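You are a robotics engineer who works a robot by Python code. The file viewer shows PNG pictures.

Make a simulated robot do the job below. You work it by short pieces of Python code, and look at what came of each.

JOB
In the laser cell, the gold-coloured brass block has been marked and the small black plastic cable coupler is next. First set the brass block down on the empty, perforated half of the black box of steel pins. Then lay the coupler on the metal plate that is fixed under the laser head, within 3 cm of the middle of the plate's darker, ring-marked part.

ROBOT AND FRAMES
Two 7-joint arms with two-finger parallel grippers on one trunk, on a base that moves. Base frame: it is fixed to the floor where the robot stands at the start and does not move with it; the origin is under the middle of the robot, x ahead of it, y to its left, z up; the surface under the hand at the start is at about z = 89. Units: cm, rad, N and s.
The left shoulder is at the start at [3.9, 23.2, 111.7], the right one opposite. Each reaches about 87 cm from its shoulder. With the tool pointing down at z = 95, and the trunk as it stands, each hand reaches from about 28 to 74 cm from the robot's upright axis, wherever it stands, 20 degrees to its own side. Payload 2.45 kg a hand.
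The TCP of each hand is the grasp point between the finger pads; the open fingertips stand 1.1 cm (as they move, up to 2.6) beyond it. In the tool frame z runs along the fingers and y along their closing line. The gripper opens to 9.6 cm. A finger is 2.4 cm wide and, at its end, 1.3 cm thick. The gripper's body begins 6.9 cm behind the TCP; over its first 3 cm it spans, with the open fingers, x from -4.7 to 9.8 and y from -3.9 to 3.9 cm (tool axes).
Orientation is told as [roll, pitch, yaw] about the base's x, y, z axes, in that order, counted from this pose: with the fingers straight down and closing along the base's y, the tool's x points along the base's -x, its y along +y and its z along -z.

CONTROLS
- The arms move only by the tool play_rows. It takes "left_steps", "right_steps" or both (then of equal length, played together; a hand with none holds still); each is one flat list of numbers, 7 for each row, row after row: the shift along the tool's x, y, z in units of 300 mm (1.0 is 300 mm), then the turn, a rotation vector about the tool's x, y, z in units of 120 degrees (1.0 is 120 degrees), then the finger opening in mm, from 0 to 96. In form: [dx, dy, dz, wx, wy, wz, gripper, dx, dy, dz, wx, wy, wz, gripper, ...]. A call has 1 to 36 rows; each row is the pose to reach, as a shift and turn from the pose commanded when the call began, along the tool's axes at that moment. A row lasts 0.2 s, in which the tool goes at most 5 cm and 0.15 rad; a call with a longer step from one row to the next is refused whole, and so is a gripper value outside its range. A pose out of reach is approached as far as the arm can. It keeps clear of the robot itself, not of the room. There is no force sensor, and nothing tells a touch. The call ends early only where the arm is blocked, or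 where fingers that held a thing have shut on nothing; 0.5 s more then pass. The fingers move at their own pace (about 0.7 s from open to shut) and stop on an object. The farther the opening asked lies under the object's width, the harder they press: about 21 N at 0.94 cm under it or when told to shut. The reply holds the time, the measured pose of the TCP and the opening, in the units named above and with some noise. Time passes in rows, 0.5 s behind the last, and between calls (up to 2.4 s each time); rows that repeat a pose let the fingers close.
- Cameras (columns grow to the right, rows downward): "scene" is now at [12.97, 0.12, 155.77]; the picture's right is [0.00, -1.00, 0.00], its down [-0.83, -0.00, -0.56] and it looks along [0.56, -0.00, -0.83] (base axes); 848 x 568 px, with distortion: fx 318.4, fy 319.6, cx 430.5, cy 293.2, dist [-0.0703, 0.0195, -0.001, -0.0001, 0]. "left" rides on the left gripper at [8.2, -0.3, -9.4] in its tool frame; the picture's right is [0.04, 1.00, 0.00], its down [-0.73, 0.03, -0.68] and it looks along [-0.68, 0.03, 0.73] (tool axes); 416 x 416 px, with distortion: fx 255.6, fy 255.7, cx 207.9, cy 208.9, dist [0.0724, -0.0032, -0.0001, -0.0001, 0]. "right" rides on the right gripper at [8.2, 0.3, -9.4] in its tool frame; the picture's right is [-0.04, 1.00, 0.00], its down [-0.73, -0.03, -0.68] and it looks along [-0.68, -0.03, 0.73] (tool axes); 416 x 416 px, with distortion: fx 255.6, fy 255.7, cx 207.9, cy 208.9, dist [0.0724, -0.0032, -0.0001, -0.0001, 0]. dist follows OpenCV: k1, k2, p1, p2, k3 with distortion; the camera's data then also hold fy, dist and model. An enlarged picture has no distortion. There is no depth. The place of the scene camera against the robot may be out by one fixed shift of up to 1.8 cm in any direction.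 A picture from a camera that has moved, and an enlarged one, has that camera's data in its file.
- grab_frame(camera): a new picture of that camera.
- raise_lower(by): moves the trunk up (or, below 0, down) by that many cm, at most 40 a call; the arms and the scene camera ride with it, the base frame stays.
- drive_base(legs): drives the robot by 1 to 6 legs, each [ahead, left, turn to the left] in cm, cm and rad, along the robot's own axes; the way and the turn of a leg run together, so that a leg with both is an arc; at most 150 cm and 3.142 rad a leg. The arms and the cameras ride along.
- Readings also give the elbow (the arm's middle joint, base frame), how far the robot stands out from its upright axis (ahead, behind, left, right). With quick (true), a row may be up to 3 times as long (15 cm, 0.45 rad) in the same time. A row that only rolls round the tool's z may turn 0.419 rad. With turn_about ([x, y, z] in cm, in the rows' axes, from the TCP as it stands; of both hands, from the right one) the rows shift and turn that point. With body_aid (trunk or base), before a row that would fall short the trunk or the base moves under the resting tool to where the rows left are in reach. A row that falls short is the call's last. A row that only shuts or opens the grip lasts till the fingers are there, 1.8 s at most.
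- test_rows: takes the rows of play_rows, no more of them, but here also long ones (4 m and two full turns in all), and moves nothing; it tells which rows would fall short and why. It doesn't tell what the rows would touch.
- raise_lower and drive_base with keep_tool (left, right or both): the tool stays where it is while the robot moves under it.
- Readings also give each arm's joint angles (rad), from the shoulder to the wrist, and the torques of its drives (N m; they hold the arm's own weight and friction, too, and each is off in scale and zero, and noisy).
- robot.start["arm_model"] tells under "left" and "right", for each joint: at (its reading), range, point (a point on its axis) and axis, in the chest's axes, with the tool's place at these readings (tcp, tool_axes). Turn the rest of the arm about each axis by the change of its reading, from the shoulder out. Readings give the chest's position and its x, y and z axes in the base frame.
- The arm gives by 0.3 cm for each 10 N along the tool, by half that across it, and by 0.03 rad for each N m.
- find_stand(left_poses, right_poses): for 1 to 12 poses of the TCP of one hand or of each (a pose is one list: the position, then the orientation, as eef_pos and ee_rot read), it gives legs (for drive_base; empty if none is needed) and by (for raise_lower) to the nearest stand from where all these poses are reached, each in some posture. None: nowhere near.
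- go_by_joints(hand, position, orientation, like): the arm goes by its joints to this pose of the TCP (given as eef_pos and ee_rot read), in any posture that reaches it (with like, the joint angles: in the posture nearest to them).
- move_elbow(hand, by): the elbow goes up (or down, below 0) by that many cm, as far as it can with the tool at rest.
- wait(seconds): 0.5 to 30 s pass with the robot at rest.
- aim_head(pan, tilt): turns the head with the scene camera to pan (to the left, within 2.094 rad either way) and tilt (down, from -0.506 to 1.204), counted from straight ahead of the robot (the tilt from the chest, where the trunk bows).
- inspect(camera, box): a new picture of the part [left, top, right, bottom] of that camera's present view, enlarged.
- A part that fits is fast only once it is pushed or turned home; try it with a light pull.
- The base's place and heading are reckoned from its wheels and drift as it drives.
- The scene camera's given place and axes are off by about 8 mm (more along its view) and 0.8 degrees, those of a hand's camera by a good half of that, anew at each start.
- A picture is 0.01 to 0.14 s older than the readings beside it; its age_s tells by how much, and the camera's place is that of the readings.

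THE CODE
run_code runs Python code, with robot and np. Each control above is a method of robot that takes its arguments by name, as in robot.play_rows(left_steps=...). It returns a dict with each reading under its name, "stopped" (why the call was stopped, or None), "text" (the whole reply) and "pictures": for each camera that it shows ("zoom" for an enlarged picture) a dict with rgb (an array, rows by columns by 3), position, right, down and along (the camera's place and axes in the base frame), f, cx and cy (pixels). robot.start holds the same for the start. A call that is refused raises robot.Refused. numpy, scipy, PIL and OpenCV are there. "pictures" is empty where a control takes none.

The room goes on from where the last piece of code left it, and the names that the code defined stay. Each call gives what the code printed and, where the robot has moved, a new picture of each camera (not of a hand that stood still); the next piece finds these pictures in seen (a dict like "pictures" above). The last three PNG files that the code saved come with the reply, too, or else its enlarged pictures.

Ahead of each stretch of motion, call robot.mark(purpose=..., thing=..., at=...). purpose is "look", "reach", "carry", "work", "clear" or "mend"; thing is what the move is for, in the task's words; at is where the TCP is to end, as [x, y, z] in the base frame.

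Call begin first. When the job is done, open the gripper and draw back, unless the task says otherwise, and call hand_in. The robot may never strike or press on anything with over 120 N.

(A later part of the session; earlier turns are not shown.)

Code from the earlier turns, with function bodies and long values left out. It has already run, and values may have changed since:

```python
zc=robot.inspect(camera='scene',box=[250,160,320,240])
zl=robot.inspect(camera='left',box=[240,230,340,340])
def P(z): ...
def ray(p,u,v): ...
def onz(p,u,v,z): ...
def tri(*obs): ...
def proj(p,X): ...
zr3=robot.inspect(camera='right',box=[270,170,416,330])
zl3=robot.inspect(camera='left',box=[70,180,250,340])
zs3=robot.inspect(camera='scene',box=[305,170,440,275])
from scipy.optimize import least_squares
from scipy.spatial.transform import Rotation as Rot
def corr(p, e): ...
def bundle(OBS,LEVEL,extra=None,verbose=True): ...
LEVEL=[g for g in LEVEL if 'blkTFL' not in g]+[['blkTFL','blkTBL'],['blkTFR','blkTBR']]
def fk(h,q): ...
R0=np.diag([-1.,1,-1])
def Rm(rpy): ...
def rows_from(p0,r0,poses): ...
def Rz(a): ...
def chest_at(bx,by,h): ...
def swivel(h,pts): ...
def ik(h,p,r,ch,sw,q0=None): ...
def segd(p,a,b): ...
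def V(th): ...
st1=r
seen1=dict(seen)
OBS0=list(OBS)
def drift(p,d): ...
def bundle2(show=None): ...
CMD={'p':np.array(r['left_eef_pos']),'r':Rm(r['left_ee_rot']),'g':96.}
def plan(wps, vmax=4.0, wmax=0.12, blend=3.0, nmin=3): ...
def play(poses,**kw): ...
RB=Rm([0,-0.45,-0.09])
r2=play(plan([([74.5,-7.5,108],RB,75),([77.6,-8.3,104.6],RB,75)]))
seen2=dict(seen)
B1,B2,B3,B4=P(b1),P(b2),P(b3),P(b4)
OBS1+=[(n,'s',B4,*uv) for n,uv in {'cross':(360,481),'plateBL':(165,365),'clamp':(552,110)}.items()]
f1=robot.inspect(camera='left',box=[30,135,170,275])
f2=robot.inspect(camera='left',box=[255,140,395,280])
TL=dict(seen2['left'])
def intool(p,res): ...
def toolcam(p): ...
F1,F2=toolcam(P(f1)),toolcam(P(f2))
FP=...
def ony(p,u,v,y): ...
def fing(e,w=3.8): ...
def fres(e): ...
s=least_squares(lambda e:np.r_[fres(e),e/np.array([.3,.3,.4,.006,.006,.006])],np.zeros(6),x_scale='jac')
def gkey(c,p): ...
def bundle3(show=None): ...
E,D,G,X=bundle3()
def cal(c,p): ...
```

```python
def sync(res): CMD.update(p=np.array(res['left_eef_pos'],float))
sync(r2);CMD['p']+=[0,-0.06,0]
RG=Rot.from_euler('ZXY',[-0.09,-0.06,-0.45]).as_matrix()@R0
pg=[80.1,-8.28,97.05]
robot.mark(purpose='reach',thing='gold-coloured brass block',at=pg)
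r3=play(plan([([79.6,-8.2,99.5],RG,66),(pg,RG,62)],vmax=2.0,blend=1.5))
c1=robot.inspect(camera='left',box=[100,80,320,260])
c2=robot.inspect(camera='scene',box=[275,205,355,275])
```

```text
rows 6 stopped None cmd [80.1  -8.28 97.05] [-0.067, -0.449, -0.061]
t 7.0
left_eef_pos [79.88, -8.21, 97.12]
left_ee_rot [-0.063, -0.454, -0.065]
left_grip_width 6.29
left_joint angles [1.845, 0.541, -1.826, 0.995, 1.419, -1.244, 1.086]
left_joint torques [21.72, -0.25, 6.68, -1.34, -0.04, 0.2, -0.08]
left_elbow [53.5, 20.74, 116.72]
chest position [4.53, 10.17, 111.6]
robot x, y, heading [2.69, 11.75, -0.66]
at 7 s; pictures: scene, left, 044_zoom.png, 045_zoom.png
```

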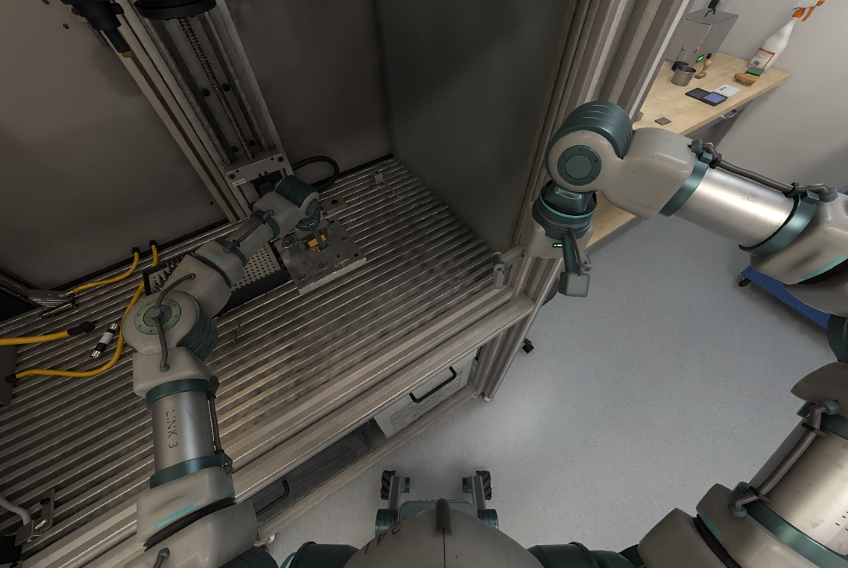

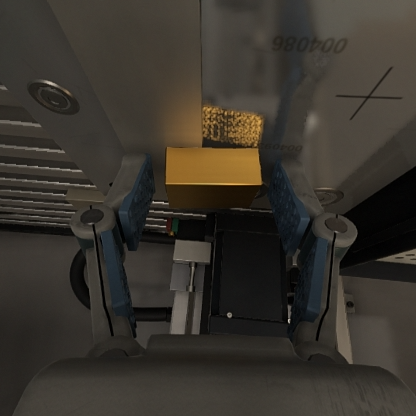

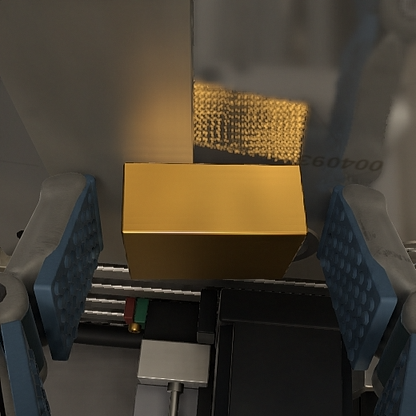

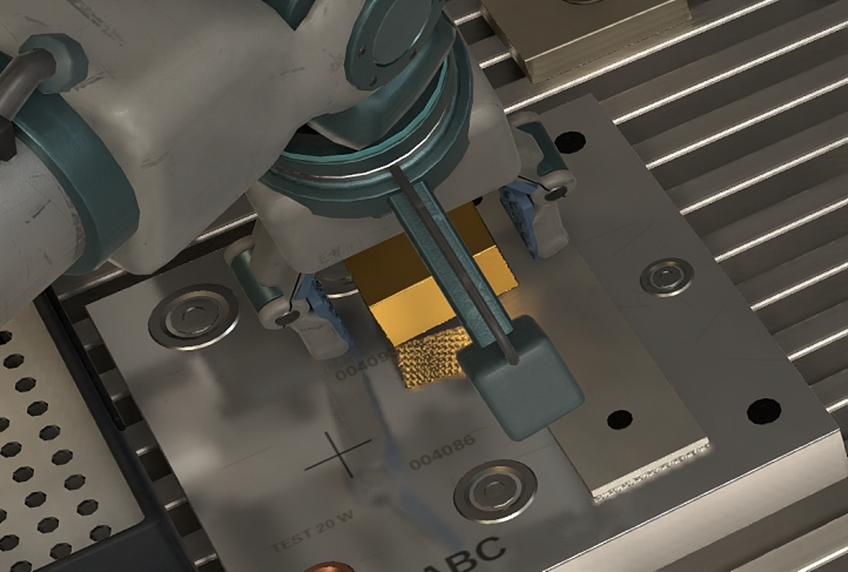

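```python
seen3=dict(seen);C1=P(c1)
OBS1+=[(n,'l',C1,*uv) for n,uv in {'blkTFL':(307,234),'blkTFR':(122,231),'blkTBL':(284,279),'blkTBR':(131,277),'blkBFL':(301,165),'blkBFR':(125,163)}.items()]
OBS1+=[('cross','l',seen3['left'],369,97),('ringR','l',seen3['left'],53,97),('hdScrR','l',seen3['left'],230,315)]
OBS0+=[('trayBL','s',P(zs3),213,85),('trayBL','l',P(zl3),344,314),('trayBR','s',P(zs3),730,105),('trayBR','r',P(zr3),82,334)]
OBS1+=[('trayBR','s',B4,71,270),('boxTBR','s',B4,65,236)]
LEVEL.append(['trayBL','trayBR'])
E,D,G,X=bundle3(show=['blk','cross','ring','copper','plate','strip','tray','box','pin','cp'])
Z=drift(cal('s',P(zs3)),D)
for n,uv,z in [('rimFR',(715,335),X['boxTBR'][2]),('pinsBR',(442,128),96.2),('pinsFR',(402,264),96.2),('holeFR',(679,327),96.2),('holeBR',(706,124),96.2)]: print(n,onz(Z,*uv,z))
Rt=Rm(r3['left_ee_rot'])
for n in X:
    if n.startswith('blk'): print(n,Rt.T@(X[n]-r3['left_eef_pos']))
c3=robot.inspect(camera='scene',box=[60,305,140,385])
```

```text
cost 57.832186919179236 drift [ 0.31 -0.1 ] 0.005
s [-0.88 -1.26  0.94] [12.1 -7.2  3.6]
l [-0.15  0.13  0.29] [ 4.9 -5.7 -4.4]
r [ 0.28  0.05 -0.15] [ 1.   1.1 -4.6]
s [ 12.97   0.12 155.77] [0.1  0.02 0.04] [ 0.2  4.3 -0.3]
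r [ 34.81 -13.68 127.37] [ 0.04  0.01 -0.01] [ 0.2  0.3 -1.1]
l [ 35.34  25.33 126.91] [0.05 0.   0.  ] [1.8 1.6 2. ]
l [ 46.26  10.   126.92] [-0.02 -0.02 -0.05] [-0.5  0.5 -0.2]
s [ 13.09   3.89 155.76] [-0.06 -0.01 -0.03] [ 0.8 -2.3 -0. ]
l [ 66.16  -7.66 109.86] [-0.07  0.05  0.01] [-0.2  0.1 -0.1]
s [ 12.95   3.68 155.81] [-0.04 -0.02 -0.  ] [-0.  -2.   0.6]
l [ 68.62  -7.21 101.96] [-0.01 -0.11 -0.01] [ 0.4 -0.  -0. ]
cross [76.38 -2.76 94.33] [0.19 0.09 0.3 ]
copper [71.7  -0.12 94.34] [0.19 0.1  0.3 ]
ringFR [71.93 -5.95 94.33] [0.19 0.1  0.3 ]
ringBL [84.78 -1.62 94.32] [0.24 0.1  0.3 ]
ringR [ 76.69 -14.7   94.33] [0.21 0.12 0.3 ]
striphole [ 71.79 -10.34  94.69] [0.22 0.11 0.32]
plateFL [68.81  2.28 94.24] [0.18 0.1  0.31]
plateBL [87.46  1.04 94.35] [0.27 0.12 0.31]
plateBR [ 86.3  -16.99  94.31] [0.28 0.14 0.31]
blkTFL [79.48 -5.99 96.36] [0.21 0.09 0.29]
blkTFR [ 79.05 -10.36  96.71] [0.22 0.1  0.29]
blkTBL [82.34 -6.28 96.39] [0.23 0.1  0.3 ]
blkTBR [ 81.91 -10.7   96.73] [0.24 0.1  0.29]
blkBFL [79.46 -6.14 94.39] [0.22 0.09 0.31]
blkBFR [ 78.94 -10.51  94.86] [0.23 0.1  0.31]
stripFL [69.73 -8.23 94.66] [0.2  0.1  0.31]
stripFR [ 69.48 -12.16  94.66] [0.21 0.12 0.32]
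pinA [69.86 17.24 92.57] [0.25 0.18 0.36]
pinB [65.23 20.71 92.54] [0.24 0.2  0.36]
boxTFL [75.78 32.24 98.07] [0.36 0.27 0.37]
boxTBL [94.9  30.84 98.04] [0.48 0.29 0.37]
boxBFL [75.36 32.12 93.63] [0.52 0.3  0.54]
boxTBR [93.03  1.46 98.03] [0.43 0.13 0.37]
cpA [86.6  41.38 93.79] [0.65 0.41 0.54]
cpB [81.32 45.81 93.78] [0.6  0.45 0.55]
trayBL [93.99 30.43 96.81] [0.56 0.3  0.44]
trayBR [92.23  2.11 96.85] [0.52 0.14 0.44]
plateFR [ 67.5  -15.81  94.31] [0.2  0.14 0.31]
rimFR [73.57  2.53 98.03]
pinsBR [91.16 17.58 96.2 ]
pinsFR [80.47 18.5  96.2 ]
holeFR [75.99  4.36 96.2 ]
holeBR [91.49  3.27 96.2 ]
blkTFL [0.82 2.21 0.31]
blkTFR [ 0.8  -2.19  0.2 ]
blkTBL [-1.78  2.19  1.54]
blkTBR [-1.8  -2.27  1.45]
blkBFL [1.69 2.17 2.08]
blkBFR [ 1.7  -2.25  1.83]
at 7 s; pictures: 047_zoom.png
```

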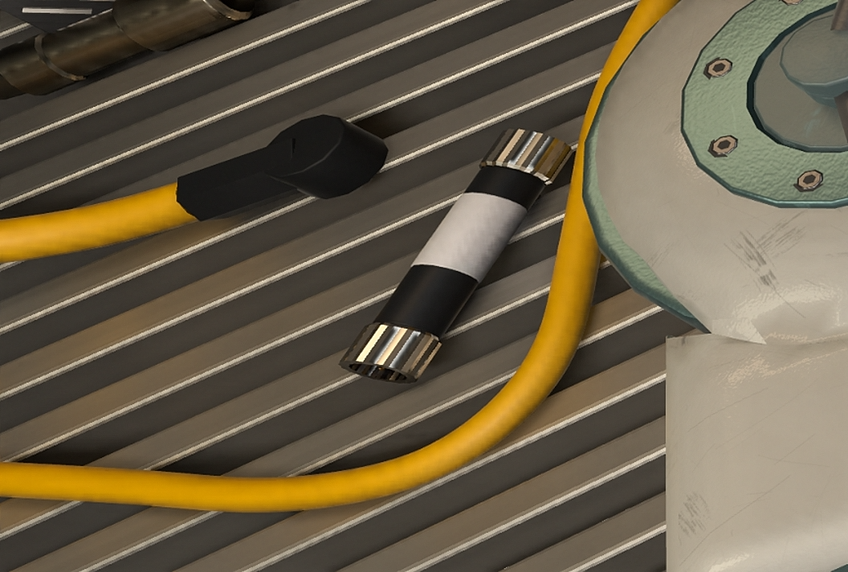

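```python
robot.mark(purpose='reach',thing='gold-coloured brass block',at=[80.1,-8.28,97.15])
r4=play([(CMD['p']+[0,0,0.1],CMD['r'],50),(CMD['p']+[0,0,0.1],CMD['r'],0)])
if r4 and 4.0<r4['left_grip_width']<4.9:
    CMD['g']=0
    robot.mark(purpose='carry',thing='gold-coloured brass block',at=[82.8,9.7,102.6])
    r5=play(plan([([79.5,-7.5,103.8],RB,0),([82.3,7.5,104.2],RB,0),([82.8,9.7,102.6],RB,0)],vmax=3.0,blend=2.5))
    d1=robot.inspect(camera='left',box=[100,80,320,260])
    d2=robot.inspect(camera='scene',box=[170,215,320,335])
```

```text
rows 2 stopped None cmd [80.1  -8.28 97.15] [-0.067, -0.449, -0.061]
t 8.6
left_eef_pos [79.87, -8.0, 97.33]
left_ee_rot [-0.063, -0.45, -0.062]
left_grip_width 4.52
left_joint angles [1.845, 0.541, -1.819, 0.988, 1.421, -1.25, 1.079]
left_joint torques [20.32, -0.93, 6.3, -0.42, 0.31, 0.46, 0.06]
left_elbow [53.5, 20.74, 116.72]
chest position [4.41, 10.33, 111.74]
robot x, y, heading [2.69, 11.75, -0.66]
rows 12 stopped None cmd [ 82.8   9.7 102.6] [-0.0, -0.45, -0.09]
t 12.1
left_eef_pos [82.55, 9.86, 102.31]
left_ee_rot [0.002, -0.453, -0.089]
left_grip_width 4.52
left_joint angles [2.012, 0.955, -1.847, 1.288, 1.403, -1.354, 0.911]
left_joint torques [20.38, -4.05, 9.41, -1.52, -0.5, 0.48, -0.08]
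left_elbow [52.59, 35.45, 118.36]
chest position [4.71, 10.38, 111.67]
robot x, y, heading [2.69, 11.75, -0.66]
at 12 s; pictures: scene, left, 052_zoom.png, 053_zoom.png
```

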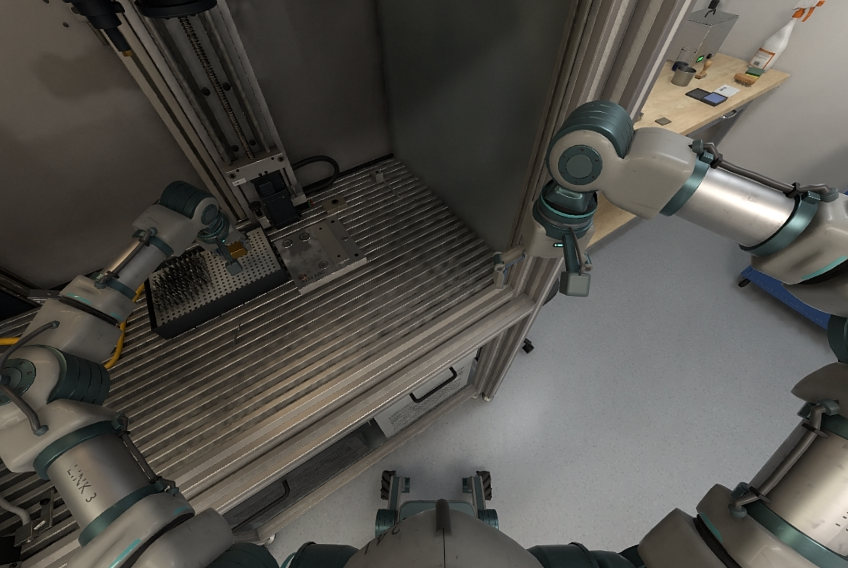

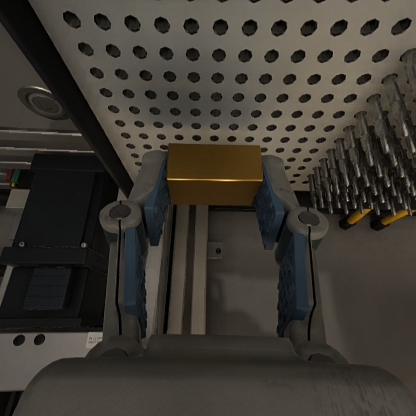

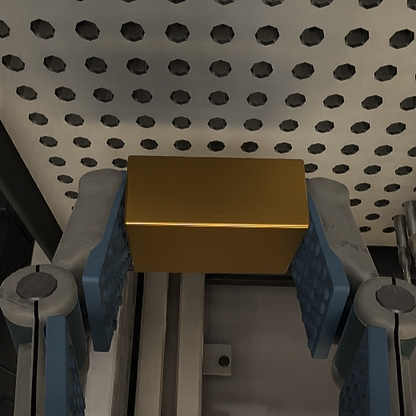

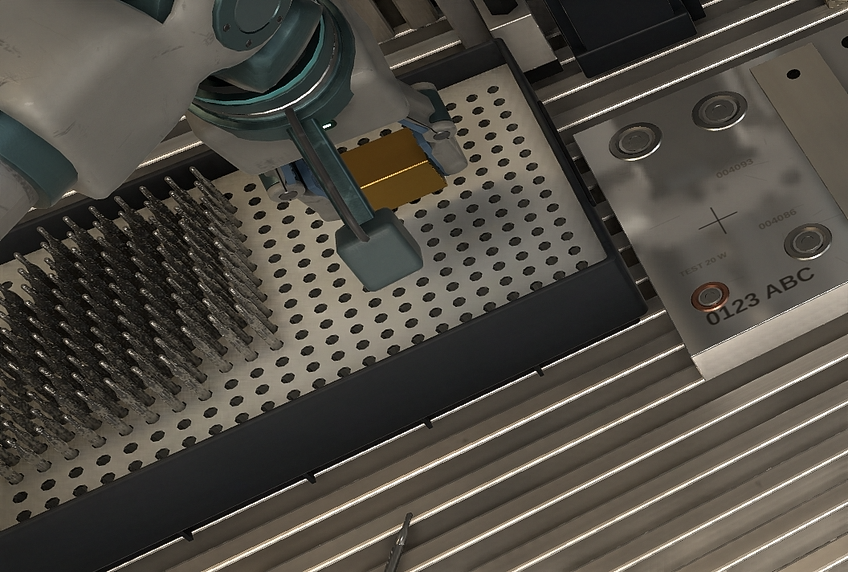

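```python
seen5=dict(seen)
L5=corr(seen5['left'],E['l'])
for z in (96,96.4,96.8,97.2):
    print(z,np.linalg.norm(onz(Z,465,114,z)-onz(Z,706,124,z))/11,np.linalg.norm(onz(L5,71,19,z)-onz(L5,370,27,z))/10,onz(L5,71,19,z),onz(L5,370,27,z))
print('ringBL',tri((L5,43,102),(cal('l',B2),308,265)),X['ringBL'])
T=corr(toolcam(P(d1)),E['l']);Rt=Rm(r5['left_ee_rot'])
for n,uv,y in [('BFR',(128,156),-2.25),('BFL',(304,160),2.25),('TFR',(126,222),-2.25),('TFL',(309,226),2.25),('TBR',(134,271),-2.25),('TBL',(287,275),2.25)]:
    t=ony(T,*uv,y);print(n,t,Rt@t)
```

```text
96 1.2042973060561148 1.2309935297263048 [78.47  4.02 96.  ] [79.35 16.29 96.  ]
96.4 1.196221119518513 1.1871215322660695 [78.22  4.24 96.4 ] [79.07 16.08 96.4 ]
96.8 1.1881449329809115 1.1432495348058358 [77.97  4.47 96.8 ] [78.79 15.87 96.8 ]
97.2 1.18006874644331 1.0993775373456 [77.72  4.69 97.2 ] [78.51 15.66 97.2 ]
ringBL (array([84.52, -1.68, 94.43]), [0.07, 0.07]) [84.78 -1.62 94.32]
BFR [ 1.65 -2.25  2.19] [-0.71 -2.19 -2.7 ]
BFL [1.79 2.25 2.08] [-0.5   2.31 -2.65]
TFR [ 0.37 -2.25  1.09] [-0.05 -2.25 -1.14]
TFL [1.02 2.25 0.3 ] [-0.59  2.31 -0.71]
TBR [-1.93 -2.25  1.78] [ 2.3  -2.46 -0.76]
TBL [-1.54  2.25  1.4 ] [ 2.19  2.07 -0.58]
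at 12 s; pictures: none, as the robot has not moved
```

```python
sync(r5)
pp=[82.7,9.85,98.88]
robot.mark(purpose='carry',thing='gold-coloured brass block',at=pp)
r6=play(plan([(pp,RB,0)],vmax=1.0))
e1=robot.inspect(camera='left',box=[100,80,320,260])
e2=robot.inspect(camera='scene',box=[205,225,285,295])
```

```text
rows 5 stopped None cmd [82.7   9.85 98.88] [-0.0, -0.45, -0.09]
t 13.5
left_eef_pos [82.82, 9.75, 99.01]
left_ee_rot [0.002, -0.453, -0.089]
left_grip_width 4.52
left_joint angles [1.951, 0.962, -1.848, 1.299, 1.377, -1.299, 0.935]
left_joint torques [20.79, -2.97, 9.63, -1.1, -0.52, 0.5, -0.09]
left_elbow [52.89, 35.48, 117.26]
chest position [4.71, 10.38, 111.67]
robot x, y, heading [2.69, 11.75, -0.66]
at 14 s; pictures: scene, left, 057_zoom.png, 058_zoom.png
```

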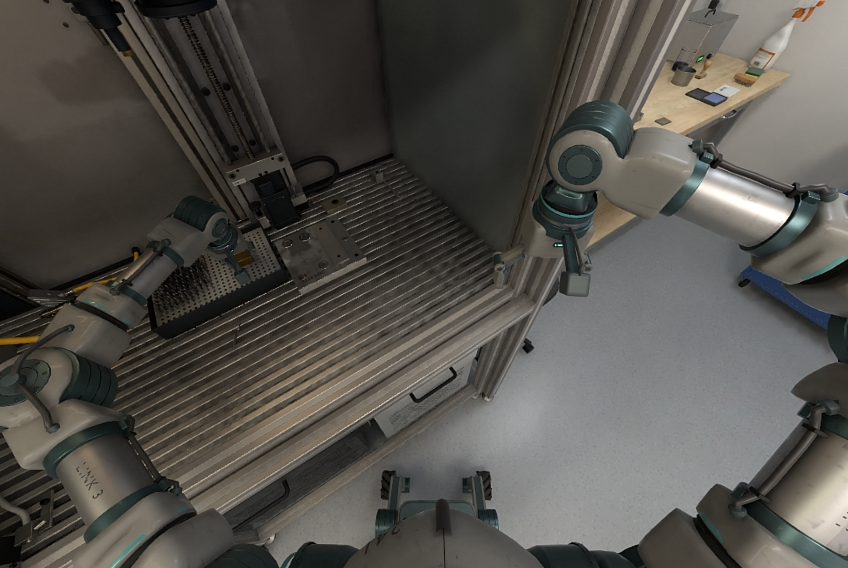

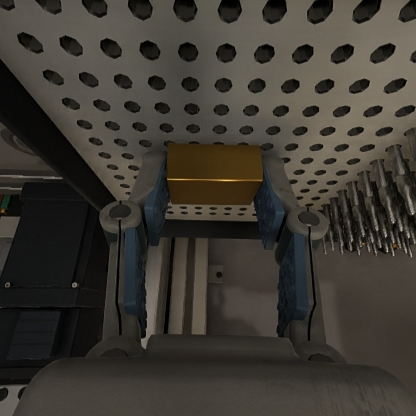

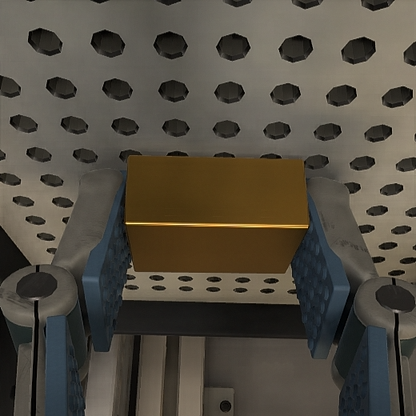

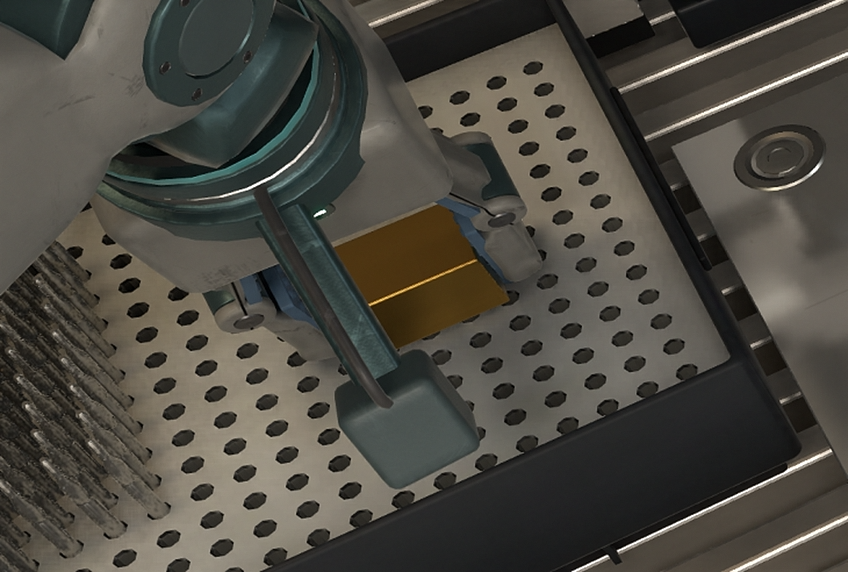

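```python
pp=CMD['p']+[0,0,-0.3]
robot.mark(purpose='carry',thing='gold-coloured brass block',at=[float(x) for x in pp])
r7=play([(pp,RB,0),(pp,RB,58)])
if r7 and r7['stopped'] is None and r7['left_grip_width']>5.3:
    RC=Rm([0,-0.18,-0.70])
    hv=[82.0,45.2,103.0]
    robot.mark(purpose='reach',thing='small black plastic cable coupler',at=hv)
    r8=play(plan([([81,10,107],RB,58),([81,42,107],RC,36),(hv,RC,32)],vmax=4.0,blend=3.0))
    g1=robot.inspect(camera='left',box=[110,20,310,220])
    g2=robot.inspect(camera='scene',box=[170,215,320,335])
```

```text
rows 2 stopped None cmd [82.7   9.85 98.58] [0.0, -0.45, -0.09]
t 14.2
left_eef_pos [82.71, 9.55, 98.8]
left_ee_rot [0.0, -0.453, -0.089]
left_grip_width 5.76
left_joint angles [1.944, 0.96, -1.847, 1.295, 1.375, -1.293, 0.935]
left_joint torques [17.92, -1.83, 7.78, -1.46, -0.18, 0.25, -0.14]
left_elbow [53.01, 35.31, 117.1]
chest position [4.52, 10.32, 111.69]
robot x, y, heading [2.69, 11.75, -0.66]
rows 16 stopped None cmd [ 82.   45.2 103. ] [-0.0, -0.18, -0.7]
t 17.8
left_eef_pos [82.2, 45.07, 103.18]
left_ee_rot [0.001, -0.179, -0.7]
left_grip_width 3.3
left_joint angles [2.169, 1.34, -1.824, 0.799, 1.58, -1.67, -0.585]
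left_joint torques [11.56, -8.7, 6.66, 1.04, 0.1, 0.32, -0.08]
left_elbow [48.01, 47.36, 116.46]
chest position [4.52, 10.51, 111.67]
robot x, y, heading [2.69, 11.75, -0.66]
at 18 s; pictures: scene, left, 064_zoom.png, 065_zoom.png
```

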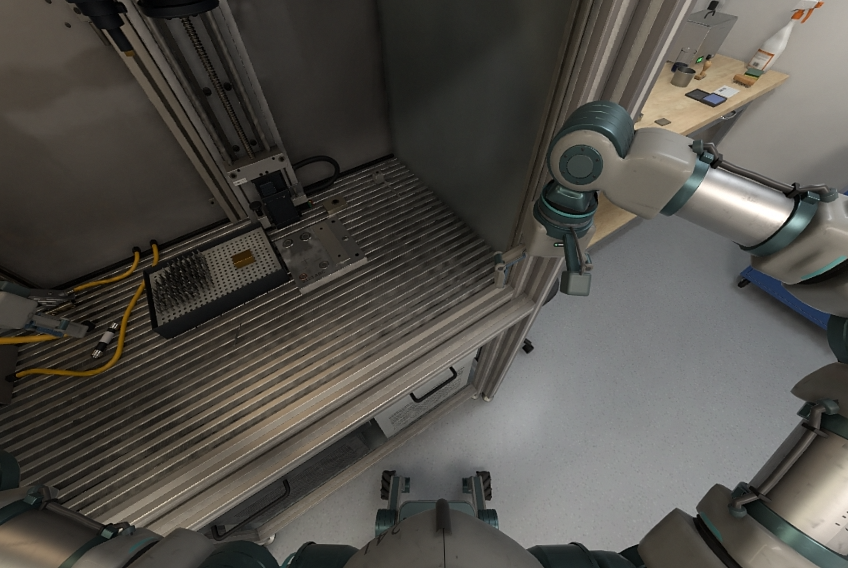

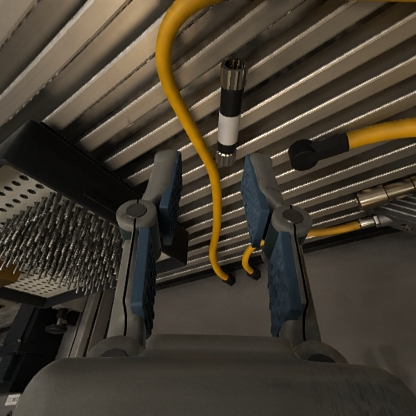

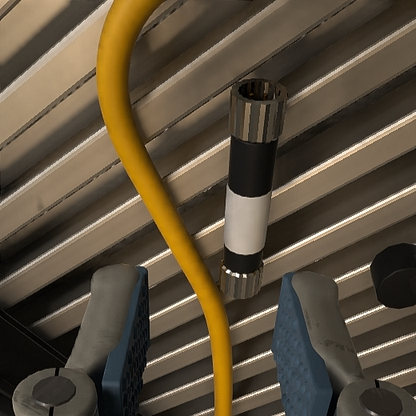

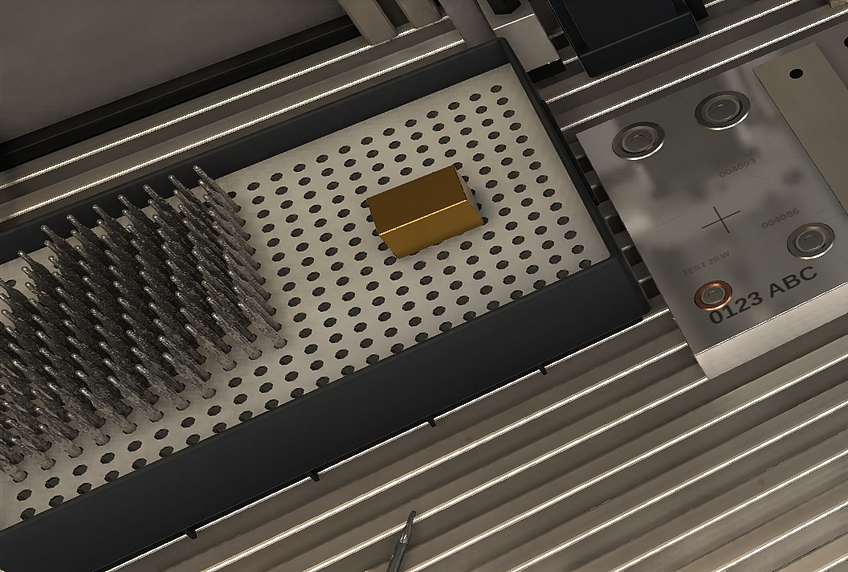

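```python
seen8=dict(seen)
g3=robot.inspect(camera='left',box=[160,45,290,175])
g4=robot.inspect(camera='scene',box=[55,300,140,385])
g5=robot.inspect(camera='left',box=[0,100,280,300])
G1=corr(P(g1),E['l'])
for z in (93.0,93.4,93.8):
    print(z,'Bface',onz(G1,260,91,z),'A ring',onz(G1,241,283,z),'ring dia',np.linalg.norm(onz(G1,232,90,z)-onz(G1,288,93,z)),'body',np.linalg.norm(onz(G1,229,170,z)-onz(G1,274,173,z)))
print(tri((G1,260,91),(drift(cal('s',P(zc)),D),338,457)),tri((G1,260,91),(drift(cal('l',P(zl)),D),237,130)),tri((G1,260,91),(corr(P(c3),E['s']),379,373)))
```

```text
93.0 Bface [81.95 47.21 93.  ] A ring [88.19 42.12 93.  ] ring dia 1.7916292808407885 body 1.6274896965577696
93.4 Bface [81.79 47.29 93.4 ] A ring [87.89 42.32 93.4 ] ring dia 1.751563241055554 body 1.5910942951040958
93.8 Bface [81.63 47.38 93.8 ] A ring [87.59 42.51 93.8 ] ring dia 1.7114972012703191 body 1.5546988936504316
(array([82.11, 47.13, 92.65]), [0.01, 0.01]) (array([82.21, 47.03, 92.61]), [0.13, 0.13]) (array([82.04, 47.18, 92.65]), [0.06, 0.06])
at 18 s; pictures: 067_zoom.png, 068_zoom.png, 069_zoom.png
```

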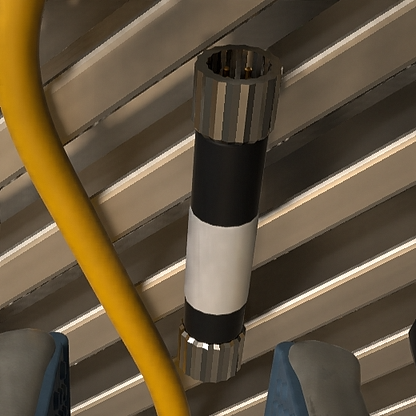

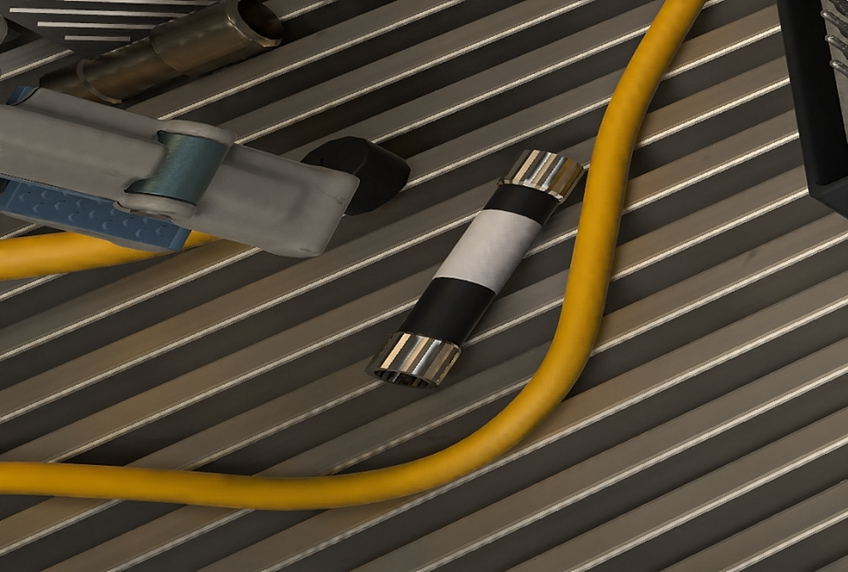

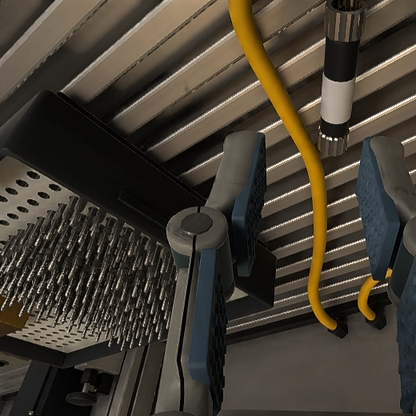

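```python
G3,G4,G5=P(g3),P(g4),P(g5)
OBS0=[o for o in OBS0 if not o[0].startswith('tray') and o[0]!='boxBFL'];OBS1=[o for o in OBS1 if not o[0].startswith('tray')]
LEVEL=[g for g in LEVEL if 'trayBL' not in g and 'cpA' not in g]+[['cpA','cpB','cpF']]
OBS0+=[('cpF','s',P(zc),338,457),('cpF','l',P(zl),237,130)]
OBS1+=[('cpF','l',G3,238,64),('cpB','l',G3,236,93),('cpA','l',G3,211,352),('cpF','s',G4,402,378),('cpB','s',G4,413,361),('cpA','s',G4,542,176),
('boxTBL','l',G5,274,307),('gl1','l',G5,337,329),('gl2','l',G5,375,320)]
OBS1+=[(n,'s',P(g2),*uv) for n,uv in {'cross':(721,219),'copper':(713,295),'ringFR':(810,241),'ringBL':(638,140),'plateFL':(695,355),'plateBL':(577,130),'boxTBR':(504,37)}.items()]
E,D,G,X=bundle3(show=['cross','ring','copper','plate','strip','box','pin','cp','gl'])
Gc=cal('l',G3);zc_=X['cpF'][2]
Bf=onz(Gc,238,64,zc_);Ar=onz(Gc,211,352,zc_);u=(Ar-Bf)/np.linalg.norm(Ar-Bf);n_=np.array([-u[1],u[0],0])
print(Bf,Ar,np.linalg.norm(Ar-Bf),'heading',np.arctan2(u[1],u[0]))
for uv in [(42,100),(62,150),(88,205),(115,255),(150,315),(178,370)]:
    c=onz(Gc,*uv,zc_-0.3)-Bf;print('cable edge s,n',round(c@u,2),round(c@n_,2))
for uv in [(191,170),(265,173),(184,290),(250,290)]:
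    c=onz(Gc,*uv,zc_)-Bf;print('body edge s,n',round(c@u,2),round(c@n_,2))
T=corr(toolcam(P(g1)),E['l'])
print('pad tips',ony(T,147,268,-1.65),ony(T,282,275,1.65))
```

```text
cost 69.18737794067412 drift [ 0.14 -0.19] 0.0067
s [-1.   -0.98  0.93] [15.7 -6.8  5.5]
l [-0.18  0.08  0.28] [ 2.1 -4.1 -4.1]
r [ 0.35  0.05 -0.13] [-0.5 -1.1 -3.8]
s [ 12.97   0.12 155.77] [ 0.21 -0.01 -0.04] [0.7 3.6 0.8]
r [ 34.81 -13.68 127.37] [ 0.05  0.01 -0.01] [-0.1 -0.3 -0.9]
l [ 35.34  25.33 126.91] [ 0.12  0.04 -0.01] [2.6 3.  2.3]
l [ 46.26  10.   126.92] [-0.05 -0.06 -0.06] [ 0.3 -0.1  0.1]
s [ 13.09   3.89 155.76] [-0.03  0.01 -0.03] [ 0.3 -1.5 -0.6]
l [ 66.16  -7.66 109.86] [-0.09  0.06  0.01] [-0.2 -0.8  0.2]
s [ 12.95   3.68 155.81] [-0.02 -0.01 -0.  ] [-0.4 -1.5  1. ]
l [ 68.62  -7.21 101.96] [-0.03 -0.1   0.01] [ 0.5 -0.4  0.2]
l [ 74.59  51.16 110.96] [-0.02 -0.03 -0.01] [-2.2  1.5 -0.7]
s [ 13.03   4.09 155.78] [-0.14 -0.    0.09] [ 0.5 -0.7 -0.6]
cross [76.42 -2.78 94.29] [0.17 0.09 0.27]
copper [71.72 -0.13 94.3 ] [0.17 0.09 0.27]
ringFR [71.94 -5.95 94.29] [0.18 0.1  0.27]
ringBL [84.86 -1.63 94.3 ] [0.2  0.09 0.27]
ringR [ 76.73 -14.74  94.3 ] [0.18 0.11 0.27]
striphole [ 71.82 -10.37  94.64] [0.2  0.11 0.29]
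plateFL [68.81  2.29 94.2 ] [0.17 0.1  0.28]
plateBL [87.6   0.98 94.32] [0.23 0.1  0.28]
plateBR [ 86.38 -17.05  94.28] [0.24 0.13 0.28]
stripFL [69.75 -8.24 94.61] [0.19 0.1  0.28]
stripFR [ 69.5  -12.19  94.61] [0.2  0.11 0.29]
pinA [70.03 17.38 92.36] [0.21 0.14 0.29]
pinB [65.36 20.86 92.33] [0.2  0.15 0.29]
gl1 [108.91  28.3   94.82] [0.28 0.16 0.3 ]
gl2 [109.22  32.83  94.88] [0.28 0.17 0.3 ]
boxTFL [76.12 32.53 97.82] [0.23 0.16 0.28]
boxTBL [95.6  31.18 97.78] [0.21 0.14 0.27]
boxTBR [93.42  1.45 97.81] [0.26 0.1  0.28]
cpA [88.05 42.25 92.93] [0.18 0.14 0.28]
cpB [82.48 46.77 92.87] [0.16 0.14 0.28]
cpF [81.99 47.14 92.89] [0.16 0.14 0.28]
plateFR [ 67.51 -15.82  94.27] [0.19 0.14 0.28]
[81.99 47.15 92.89] [88.14 42.19 92.89] 7.898868126814059 heading -0.6777858757314967
cable edge s,n 0.98 -4.21
cable edge s,n 2.12 -3.85
cable edge s,n 3.52 -3.32
cable edge s,n 4.94 -2.69
cable edge s,n 6.86 -1.76
cable edge s,n 8.89 -0.9
body edge s,n 2.38 -0.86
body edge s,n 2.42 0.86
body edge s,n 5.76 -0.87
body edge s,n 5.72 0.88
pad tips [ 1.18 -1.65  2.32] [1.1  1.65 2.38]
at 18 s; pictures: none, as the robot has not moved
```

```python
CMD['p']=(CMD['p']+2*np.array(r8['left_eef_pos']))/3
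RC=Rm([0,-0.18,-0.68])
pc=Bf+u*2.9;pc[2]=94.85
robot.mark(purpose='reach',thing='small black plastic cable coupler',at=[float(x) for x in pc])
r9=play(plan([(pc+[0,0,3.5]-u*0.4,RC,27),(pc,RC,27)],vmax=1.8,blend=1.3))
h1=robot.inspect(camera='left',box=[130,80,300,250])
h2=robot.inspect(camera='scene',box=[55,300,140,385])
```

```text
rows 7 stopped None cmd [84.25 45.33 94.85] [0.0, -0.18, -0.68]
t 19.6
left_eef_pos [84.27, 45.26, 94.81]
left_ee_rot [-0.004, -0.18, -0.676]
left_grip_width 2.72
left_joint angles [1.901, 1.299, -1.805, 0.672, 1.723, -1.475, -0.648]
left_joint torques [12.66, -4.51, 6.22, -0.26, 0.27, 0.26, -0.12]
left_elbow [49.05, 45.8, 113.94]
chest position [4.53, 10.5, 111.67]
robot x, y, heading [2.69, 11.75, -0.66]
at 20 s; pictures: scene, left, 072_zoom.png, 073_zoom.png
```

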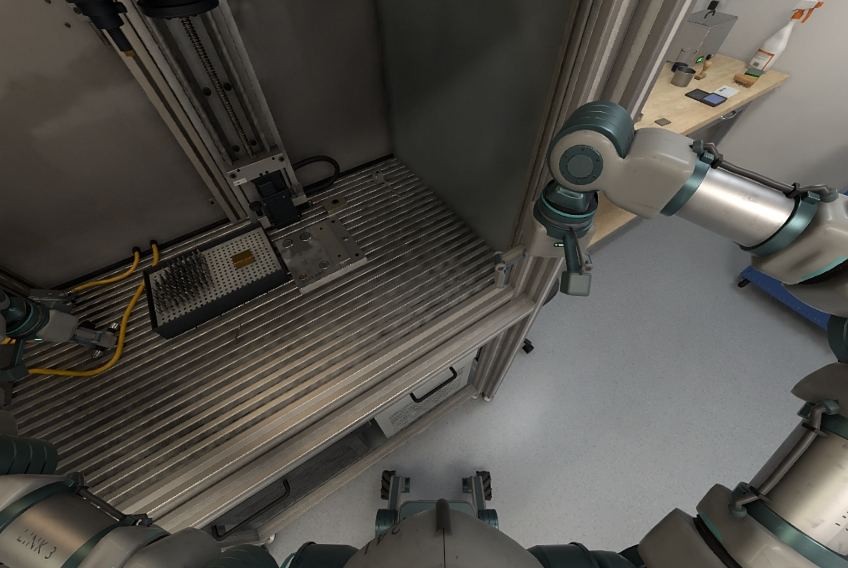

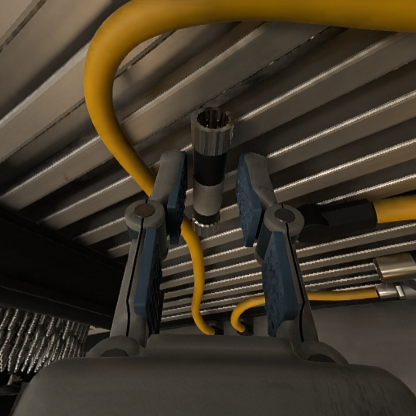

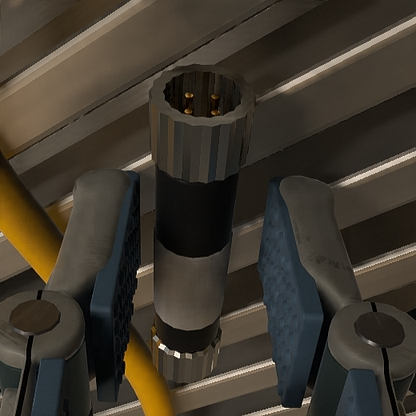

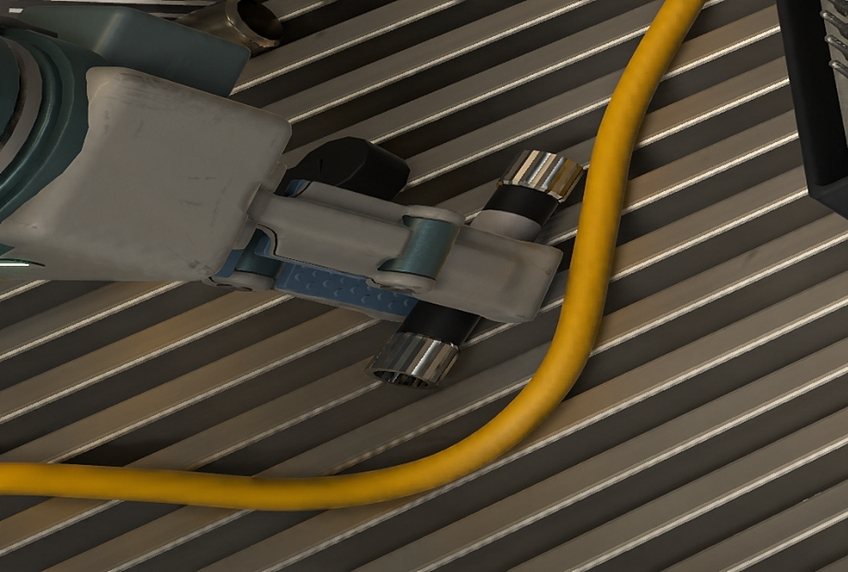

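```python
H1=P(h1);seen9=dict(seen)
OBS1+=[('cpF','l',H1,202,95),('gl1','l',seen9['left'],212,333),('gl2','l',seen9['left'],243,329)]
E,D,G,X=bundle3(show=['cross','ring','copper','plate','strip','cp'])
Hc=cal('l',H1)
print(tri((Hc,202,95),(cal('l',G3),238,64)))
Rt=Rm(r9['left_ee_rot'])
for n in ('cpF','cpB','cpA'): print(n,Rt.T@(X[n]-r9['left_eef_pos']))
for z in (92.6,92.9,93.2): print(z,np.linalg.norm(onz(Hc,150,93,z)-onz(Hc,255,98,z)),np.linalg.norm(onz(cal('l',G3),195,62,z)-onz(cal('l',G3),282,67,z)))
```

```text
cost 73.74084840571706 drift [ 0.15 -0.18] 0.0062
s [-1.05 -1.06  0.94] [14.8 -6.   4.8]
l [-0.17  0.1   0.23] [ 2.1 -4.1 -4.8]
r [ 0.39  0.08 -0.15] [ 0.2 -1.5 -4.7]
s [ 12.97   0.12 155.77] [ 0.22 -0.01 -0.04] [0.3 3.4 0.7]
r [ 34.81 -13.68 127.37] [ 0.05  0.01 -0.01] [ 0.1 -0.4 -1.1]
l [ 35.34  25.33 126.91] [0.12 0.03 0.  ] [4.  2.5 2.3]
l [ 46.26  10.   126.92] [-0.06 -0.07 -0.04] [ 0.9 -0.7  0.2]
s [ 13.09   3.89 155.76] [-0.03  0.01 -0.04] [ 0.5 -1.5 -0.6]
l [ 66.16  -7.66 109.86] [-0.09  0.03  0.01] [ 0.2 -0.9  0.2]
s [ 12.95   3.68 155.81] [-0.02 -0.01 -0.  ] [-0.3 -1.5  0.9]
l [ 68.62  -7.21 101.96] [-0.04 -0.12  0.  ] [ 0.6 -0.5  0.2]
l [ 74.59  51.16 110.96] [-0.05 -0.05  0.03] [-1.1 -0.2  0.2]
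s [ 13.03   4.09 155.78] [-0.14 -0.    0.1 ] [ 0.7 -0.6 -0.7]
l [ 76.52  51.22 102.54] [ 0.06  0.08 -0.09] [-3.5  2.9 -1.4]
cross [76.35 -2.79 94.33] [0.17 0.09 0.27]
copper [71.66 -0.15 94.34] [0.17 0.09 0.27]
ringFR [71.89 -5.96 94.33] [0.18 0.1  0.27]
ringBL [84.77 -1.65 94.33] [0.2  0.09 0.27]
ringR [ 76.67 -14.74  94.34] [0.18 0.12 0.27]
striphole [ 71.75 -10.37  94.69] [0.2  0.11 0.29]
plateFL [68.75  2.27 94.23] [0.17 0.1  0.28]
plateBL [87.5   0.96 94.36] [0.22 0.1  0.27]
plateBR [ 86.3  -17.04  94.31] [0.24 0.13 0.28]
stripFL [69.69 -8.25 94.66] [0.19 0.1  0.28]
stripFR [ 69.44 -12.19  94.66] [0.19 0.11 0.29]
cpA [88.02 42.2  92.88] [0.15 0.12 0.27]
cpB [82.46 46.73 92.82] [0.14 0.12 0.27]
cpF [81.97 47.11 92.83] [0.14 0.11 0.27]
plateFR [ 67.46 -15.83  94.31] [0.19 0.14 0.28]
(array([81.97, 47.11, 92.85]), [0.0, 0.0])
cpF [3.25 0.01 1.42]
cpB [2.65 0.02 1.54]
cpA [-4.42 -0.03  2.77]
92.6 1.9006748908577917 1.8577356127853426
92.9 1.8436524592790313 1.8271950120789457
93.2 1.786630027700271 1.7966544113725595
at 20 s; pictures: none, as the robot has not moved
```

```python
Z=drift(cal('s',P(zs3)),D);b_=onz(Z,442,128,96.3);o,d=ray(Z,431,73);top=(o+d*(b_[0]-o[0])/d[0])[2];print('pin top',top)
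pc2=CMD['p']-n_*0.1+[0,0,-0.03]
robot.mark(purpose='reach',thing='small black plastic cable coupler',at=[float(x) for x in pc2])
r10=play([(pc2,RC,20),(pc2,RC,0)])
if r10 and 1.3<r10['left_grip_width']<2.0:
    RP=Rm([0,-0.18,-0.08]);hz=max(106,top+5.5)
    hv=[76.5,-3.75,100.5]
    robot.mark(purpose='carry',thing='small black plastic cable coupler',at=hv)
    r11=play(plan([([83,45.6,hz],RC,0),([76.5,-2.5,hz],RP,0),(hv,RP,0)],vmax=3.6,blend=3.0))
    i1=robot.inspect(camera='left',box=[130,80,300,250])
    i2=robot.inspect(camera='scene',box=[255,200,375,305])
```

```text
pin top 99.78955765601776
rows 2 stopped None cmd [84.18 45.25 94.82] [0.0, -0.18, -0.68]
t 20.3
left_eef_pos [84.22, 45.25, 94.84]
left_ee_rot [-0.001, -0.179, -0.677]
left_grip_width 1.68
left_joint angles [1.906, 1.306, -1.803, 0.693, 1.714, -1.473, -0.635]
left_joint torques [12.7, -3.85, 5.95, 0.01, 0.16, 0.18, -0.05]
left_elbow [49.21, 45.86, 113.94]
chest position [4.55, 10.49, 111.67]
robot x, y, heading [2.69, 11.75, -0.66]
rows 25 stopped None cmd [ 76.5   -3.75 100.5 ] [-0.0, -0.18, -0.08]
t 26.3
left_eef_pos [76.45, -3.76, 100.34]
left_ee_rot [0.0, -0.181, -0.08]
left_grip_width 1.68
left_joint angles [1.923, 0.579, -1.813, 0.955, 1.658, -1.51, 0.941]
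left_joint torques [23.9, -0.84, 7.42, -1.66, -0.09, 0.2, -0.13]
left_elbow [53.25, 22.26, 119.03]
chest position [4.6, 10.18, 111.71]
robot x, y, heading [2.69, 11.75, -0.66]
at 26 s; pictures: scene, left, 079_zoom.png, 080_zoom.png
```

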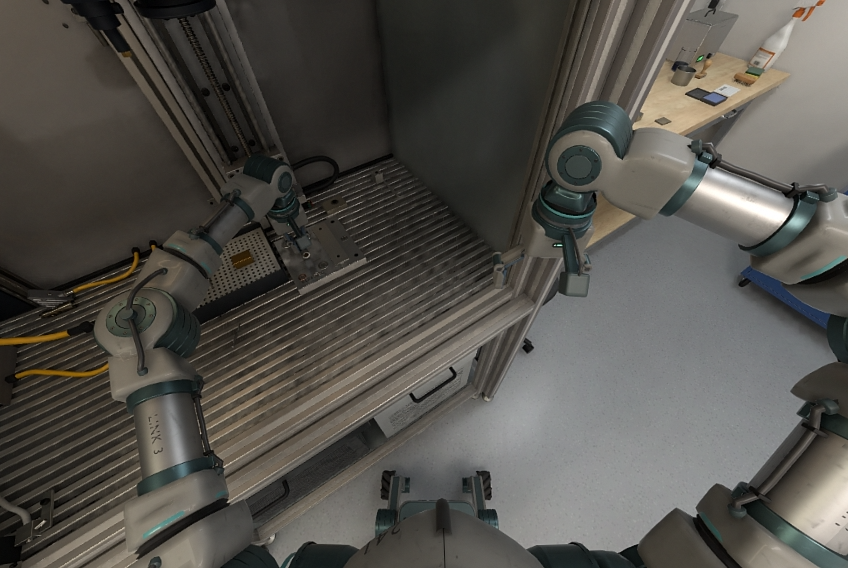

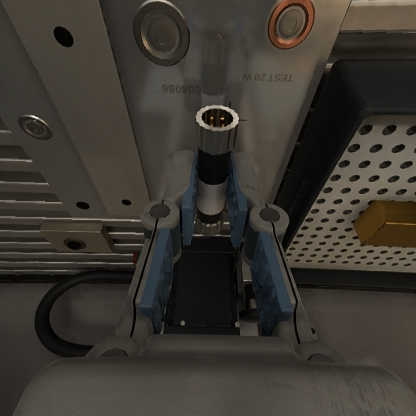

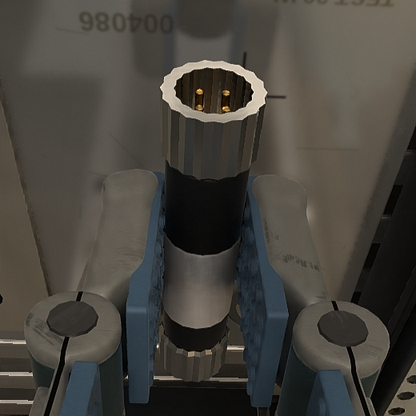

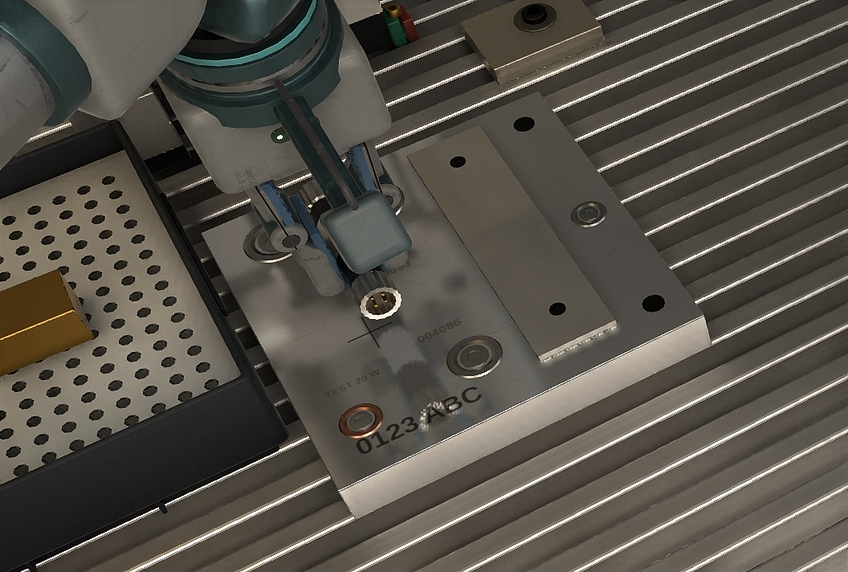

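```python
seen11=dict(seen)
OBS1+=[(n,'l',seen11['left'],*uv) for n,uv in {'copper':(291,23),'ringFR':(162,34),'ringR':(35,127),'striphole':(63.5,37),'holeBR':(83,206),'hdScrL':(238,324),'hdScrR':(183,323)}.items()]
E,D,G,X=bundle3(show=['cross','ring','copper'])
zp=np.mean([X[k][2] for k in ('cross','copper','ringFR','ringBL')]);print('plate',zp)
if 94.0<zp<94.6:
    CMD['p']=(CMD['p']+2*np.array(r11['left_eef_pos']))/3
    pq=[76.5,-3.75,float(zp+0.92+1.97-0.08)]
    robot.mark(purpose='carry',thing='small black plastic cable coupler',at=pq)
    r12=play(plan([(pq,RP,0)],vmax=1.0))
    j1=robot.inspect(camera='left',box=[130,80,300,250])
    j2=robot.inspect(camera='scene',box=[275,220,345,285])
```

```text
cost 74.43613105002288 drift [ 0.16 -0.19] 0.0064
s [-1.05 -1.08  0.94] [14.7 -6.1  4.9]
l [-0.17  0.11  0.22] [ 2.1 -4.1 -4.5]
r [ 0.39  0.08 -0.15] [ 0.2 -1.3 -4.6]
s [ 12.97   0.12 155.77] [ 0.22 -0.01 -0.05] [0.3 3.4 0.8]
r [ 34.81 -13.68 127.37] [ 0.05  0.01 -0.01] [ 0.1 -0.3 -1.1]
l [ 35.34  25.33 126.91] [0.12 0.03 0.  ] [4.  2.6 2.3]
l [ 46.26  10.   126.92] [-0.06 -0.08 -0.04] [ 0.9 -0.6  0.1]
s [ 13.09   3.89 155.76] [-0.03  0.01 -0.04] [ 0.5 -1.5 -0.6]
l [ 66.16  -7.66 109.86] [-0.09  0.04 -0.  ] [ 0.2 -0.7  0.1]
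s [ 12.95   3.68 155.81] [-0.02 -0.01 -0.  ] [-0.3 -1.5  0.9]
l [ 68.62  -7.21 101.96] [-0.04 -0.12 -0.  ] [ 0.8 -0.4  0.1]
l [ 74.59  51.16 110.96] [-0.05 -0.05  0.03] [-1.1 -0.2  0.2]
s [ 13.03   4.09 155.78] [-0.14 -0.    0.1 ] [ 0.7 -0.6 -0.7]
l [ 76.52  51.22 102.54] [ 0.06  0.08 -0.09] [-3.5  2.9 -1.4]
l [ 66.84  -3.26 108.17] [-0.01  0.    0.02] [-0.2 -0.3  0.5]
cross [76.34 -2.79 94.35] [0.16 0.08 0.26]
copper [71.67 -0.14 94.35] [0.15 0.08 0.26]
ringFR [71.85 -5.95 94.36] [0.15 0.08 0.26]
ringBL [84.76 -1.64 94.35] [0.18 0.08 0.26]
ringR [ 76.65 -14.72  94.36] [0.17 0.1  0.26]
plate 94.35422852373402
rows 5 stopped None cmd [76.5  -3.75 97.16] [-0.0, -0.18, -0.08]
t 27.7
left_eef_pos [76.61, -3.67, 97.24]
left_ee_rot [0.0, -0.181, -0.08]
left_grip_width 1.68
left_joint angles [1.871, 0.593, -1.81, 0.981, 1.634, -1.461, 0.96]
left_joint torques [23.62, -0.45, 7.45, -1.28, -0.11, 0.23, -0.09]
left_elbow [53.63, 22.55, 117.4]
chest position [4.6, 10.18, 111.71]
robot x, y, heading [2.69, 11.75, -0.66]
at 28 s; pictures: scene, left, 084_zoom.png, 085_zoom.png
```

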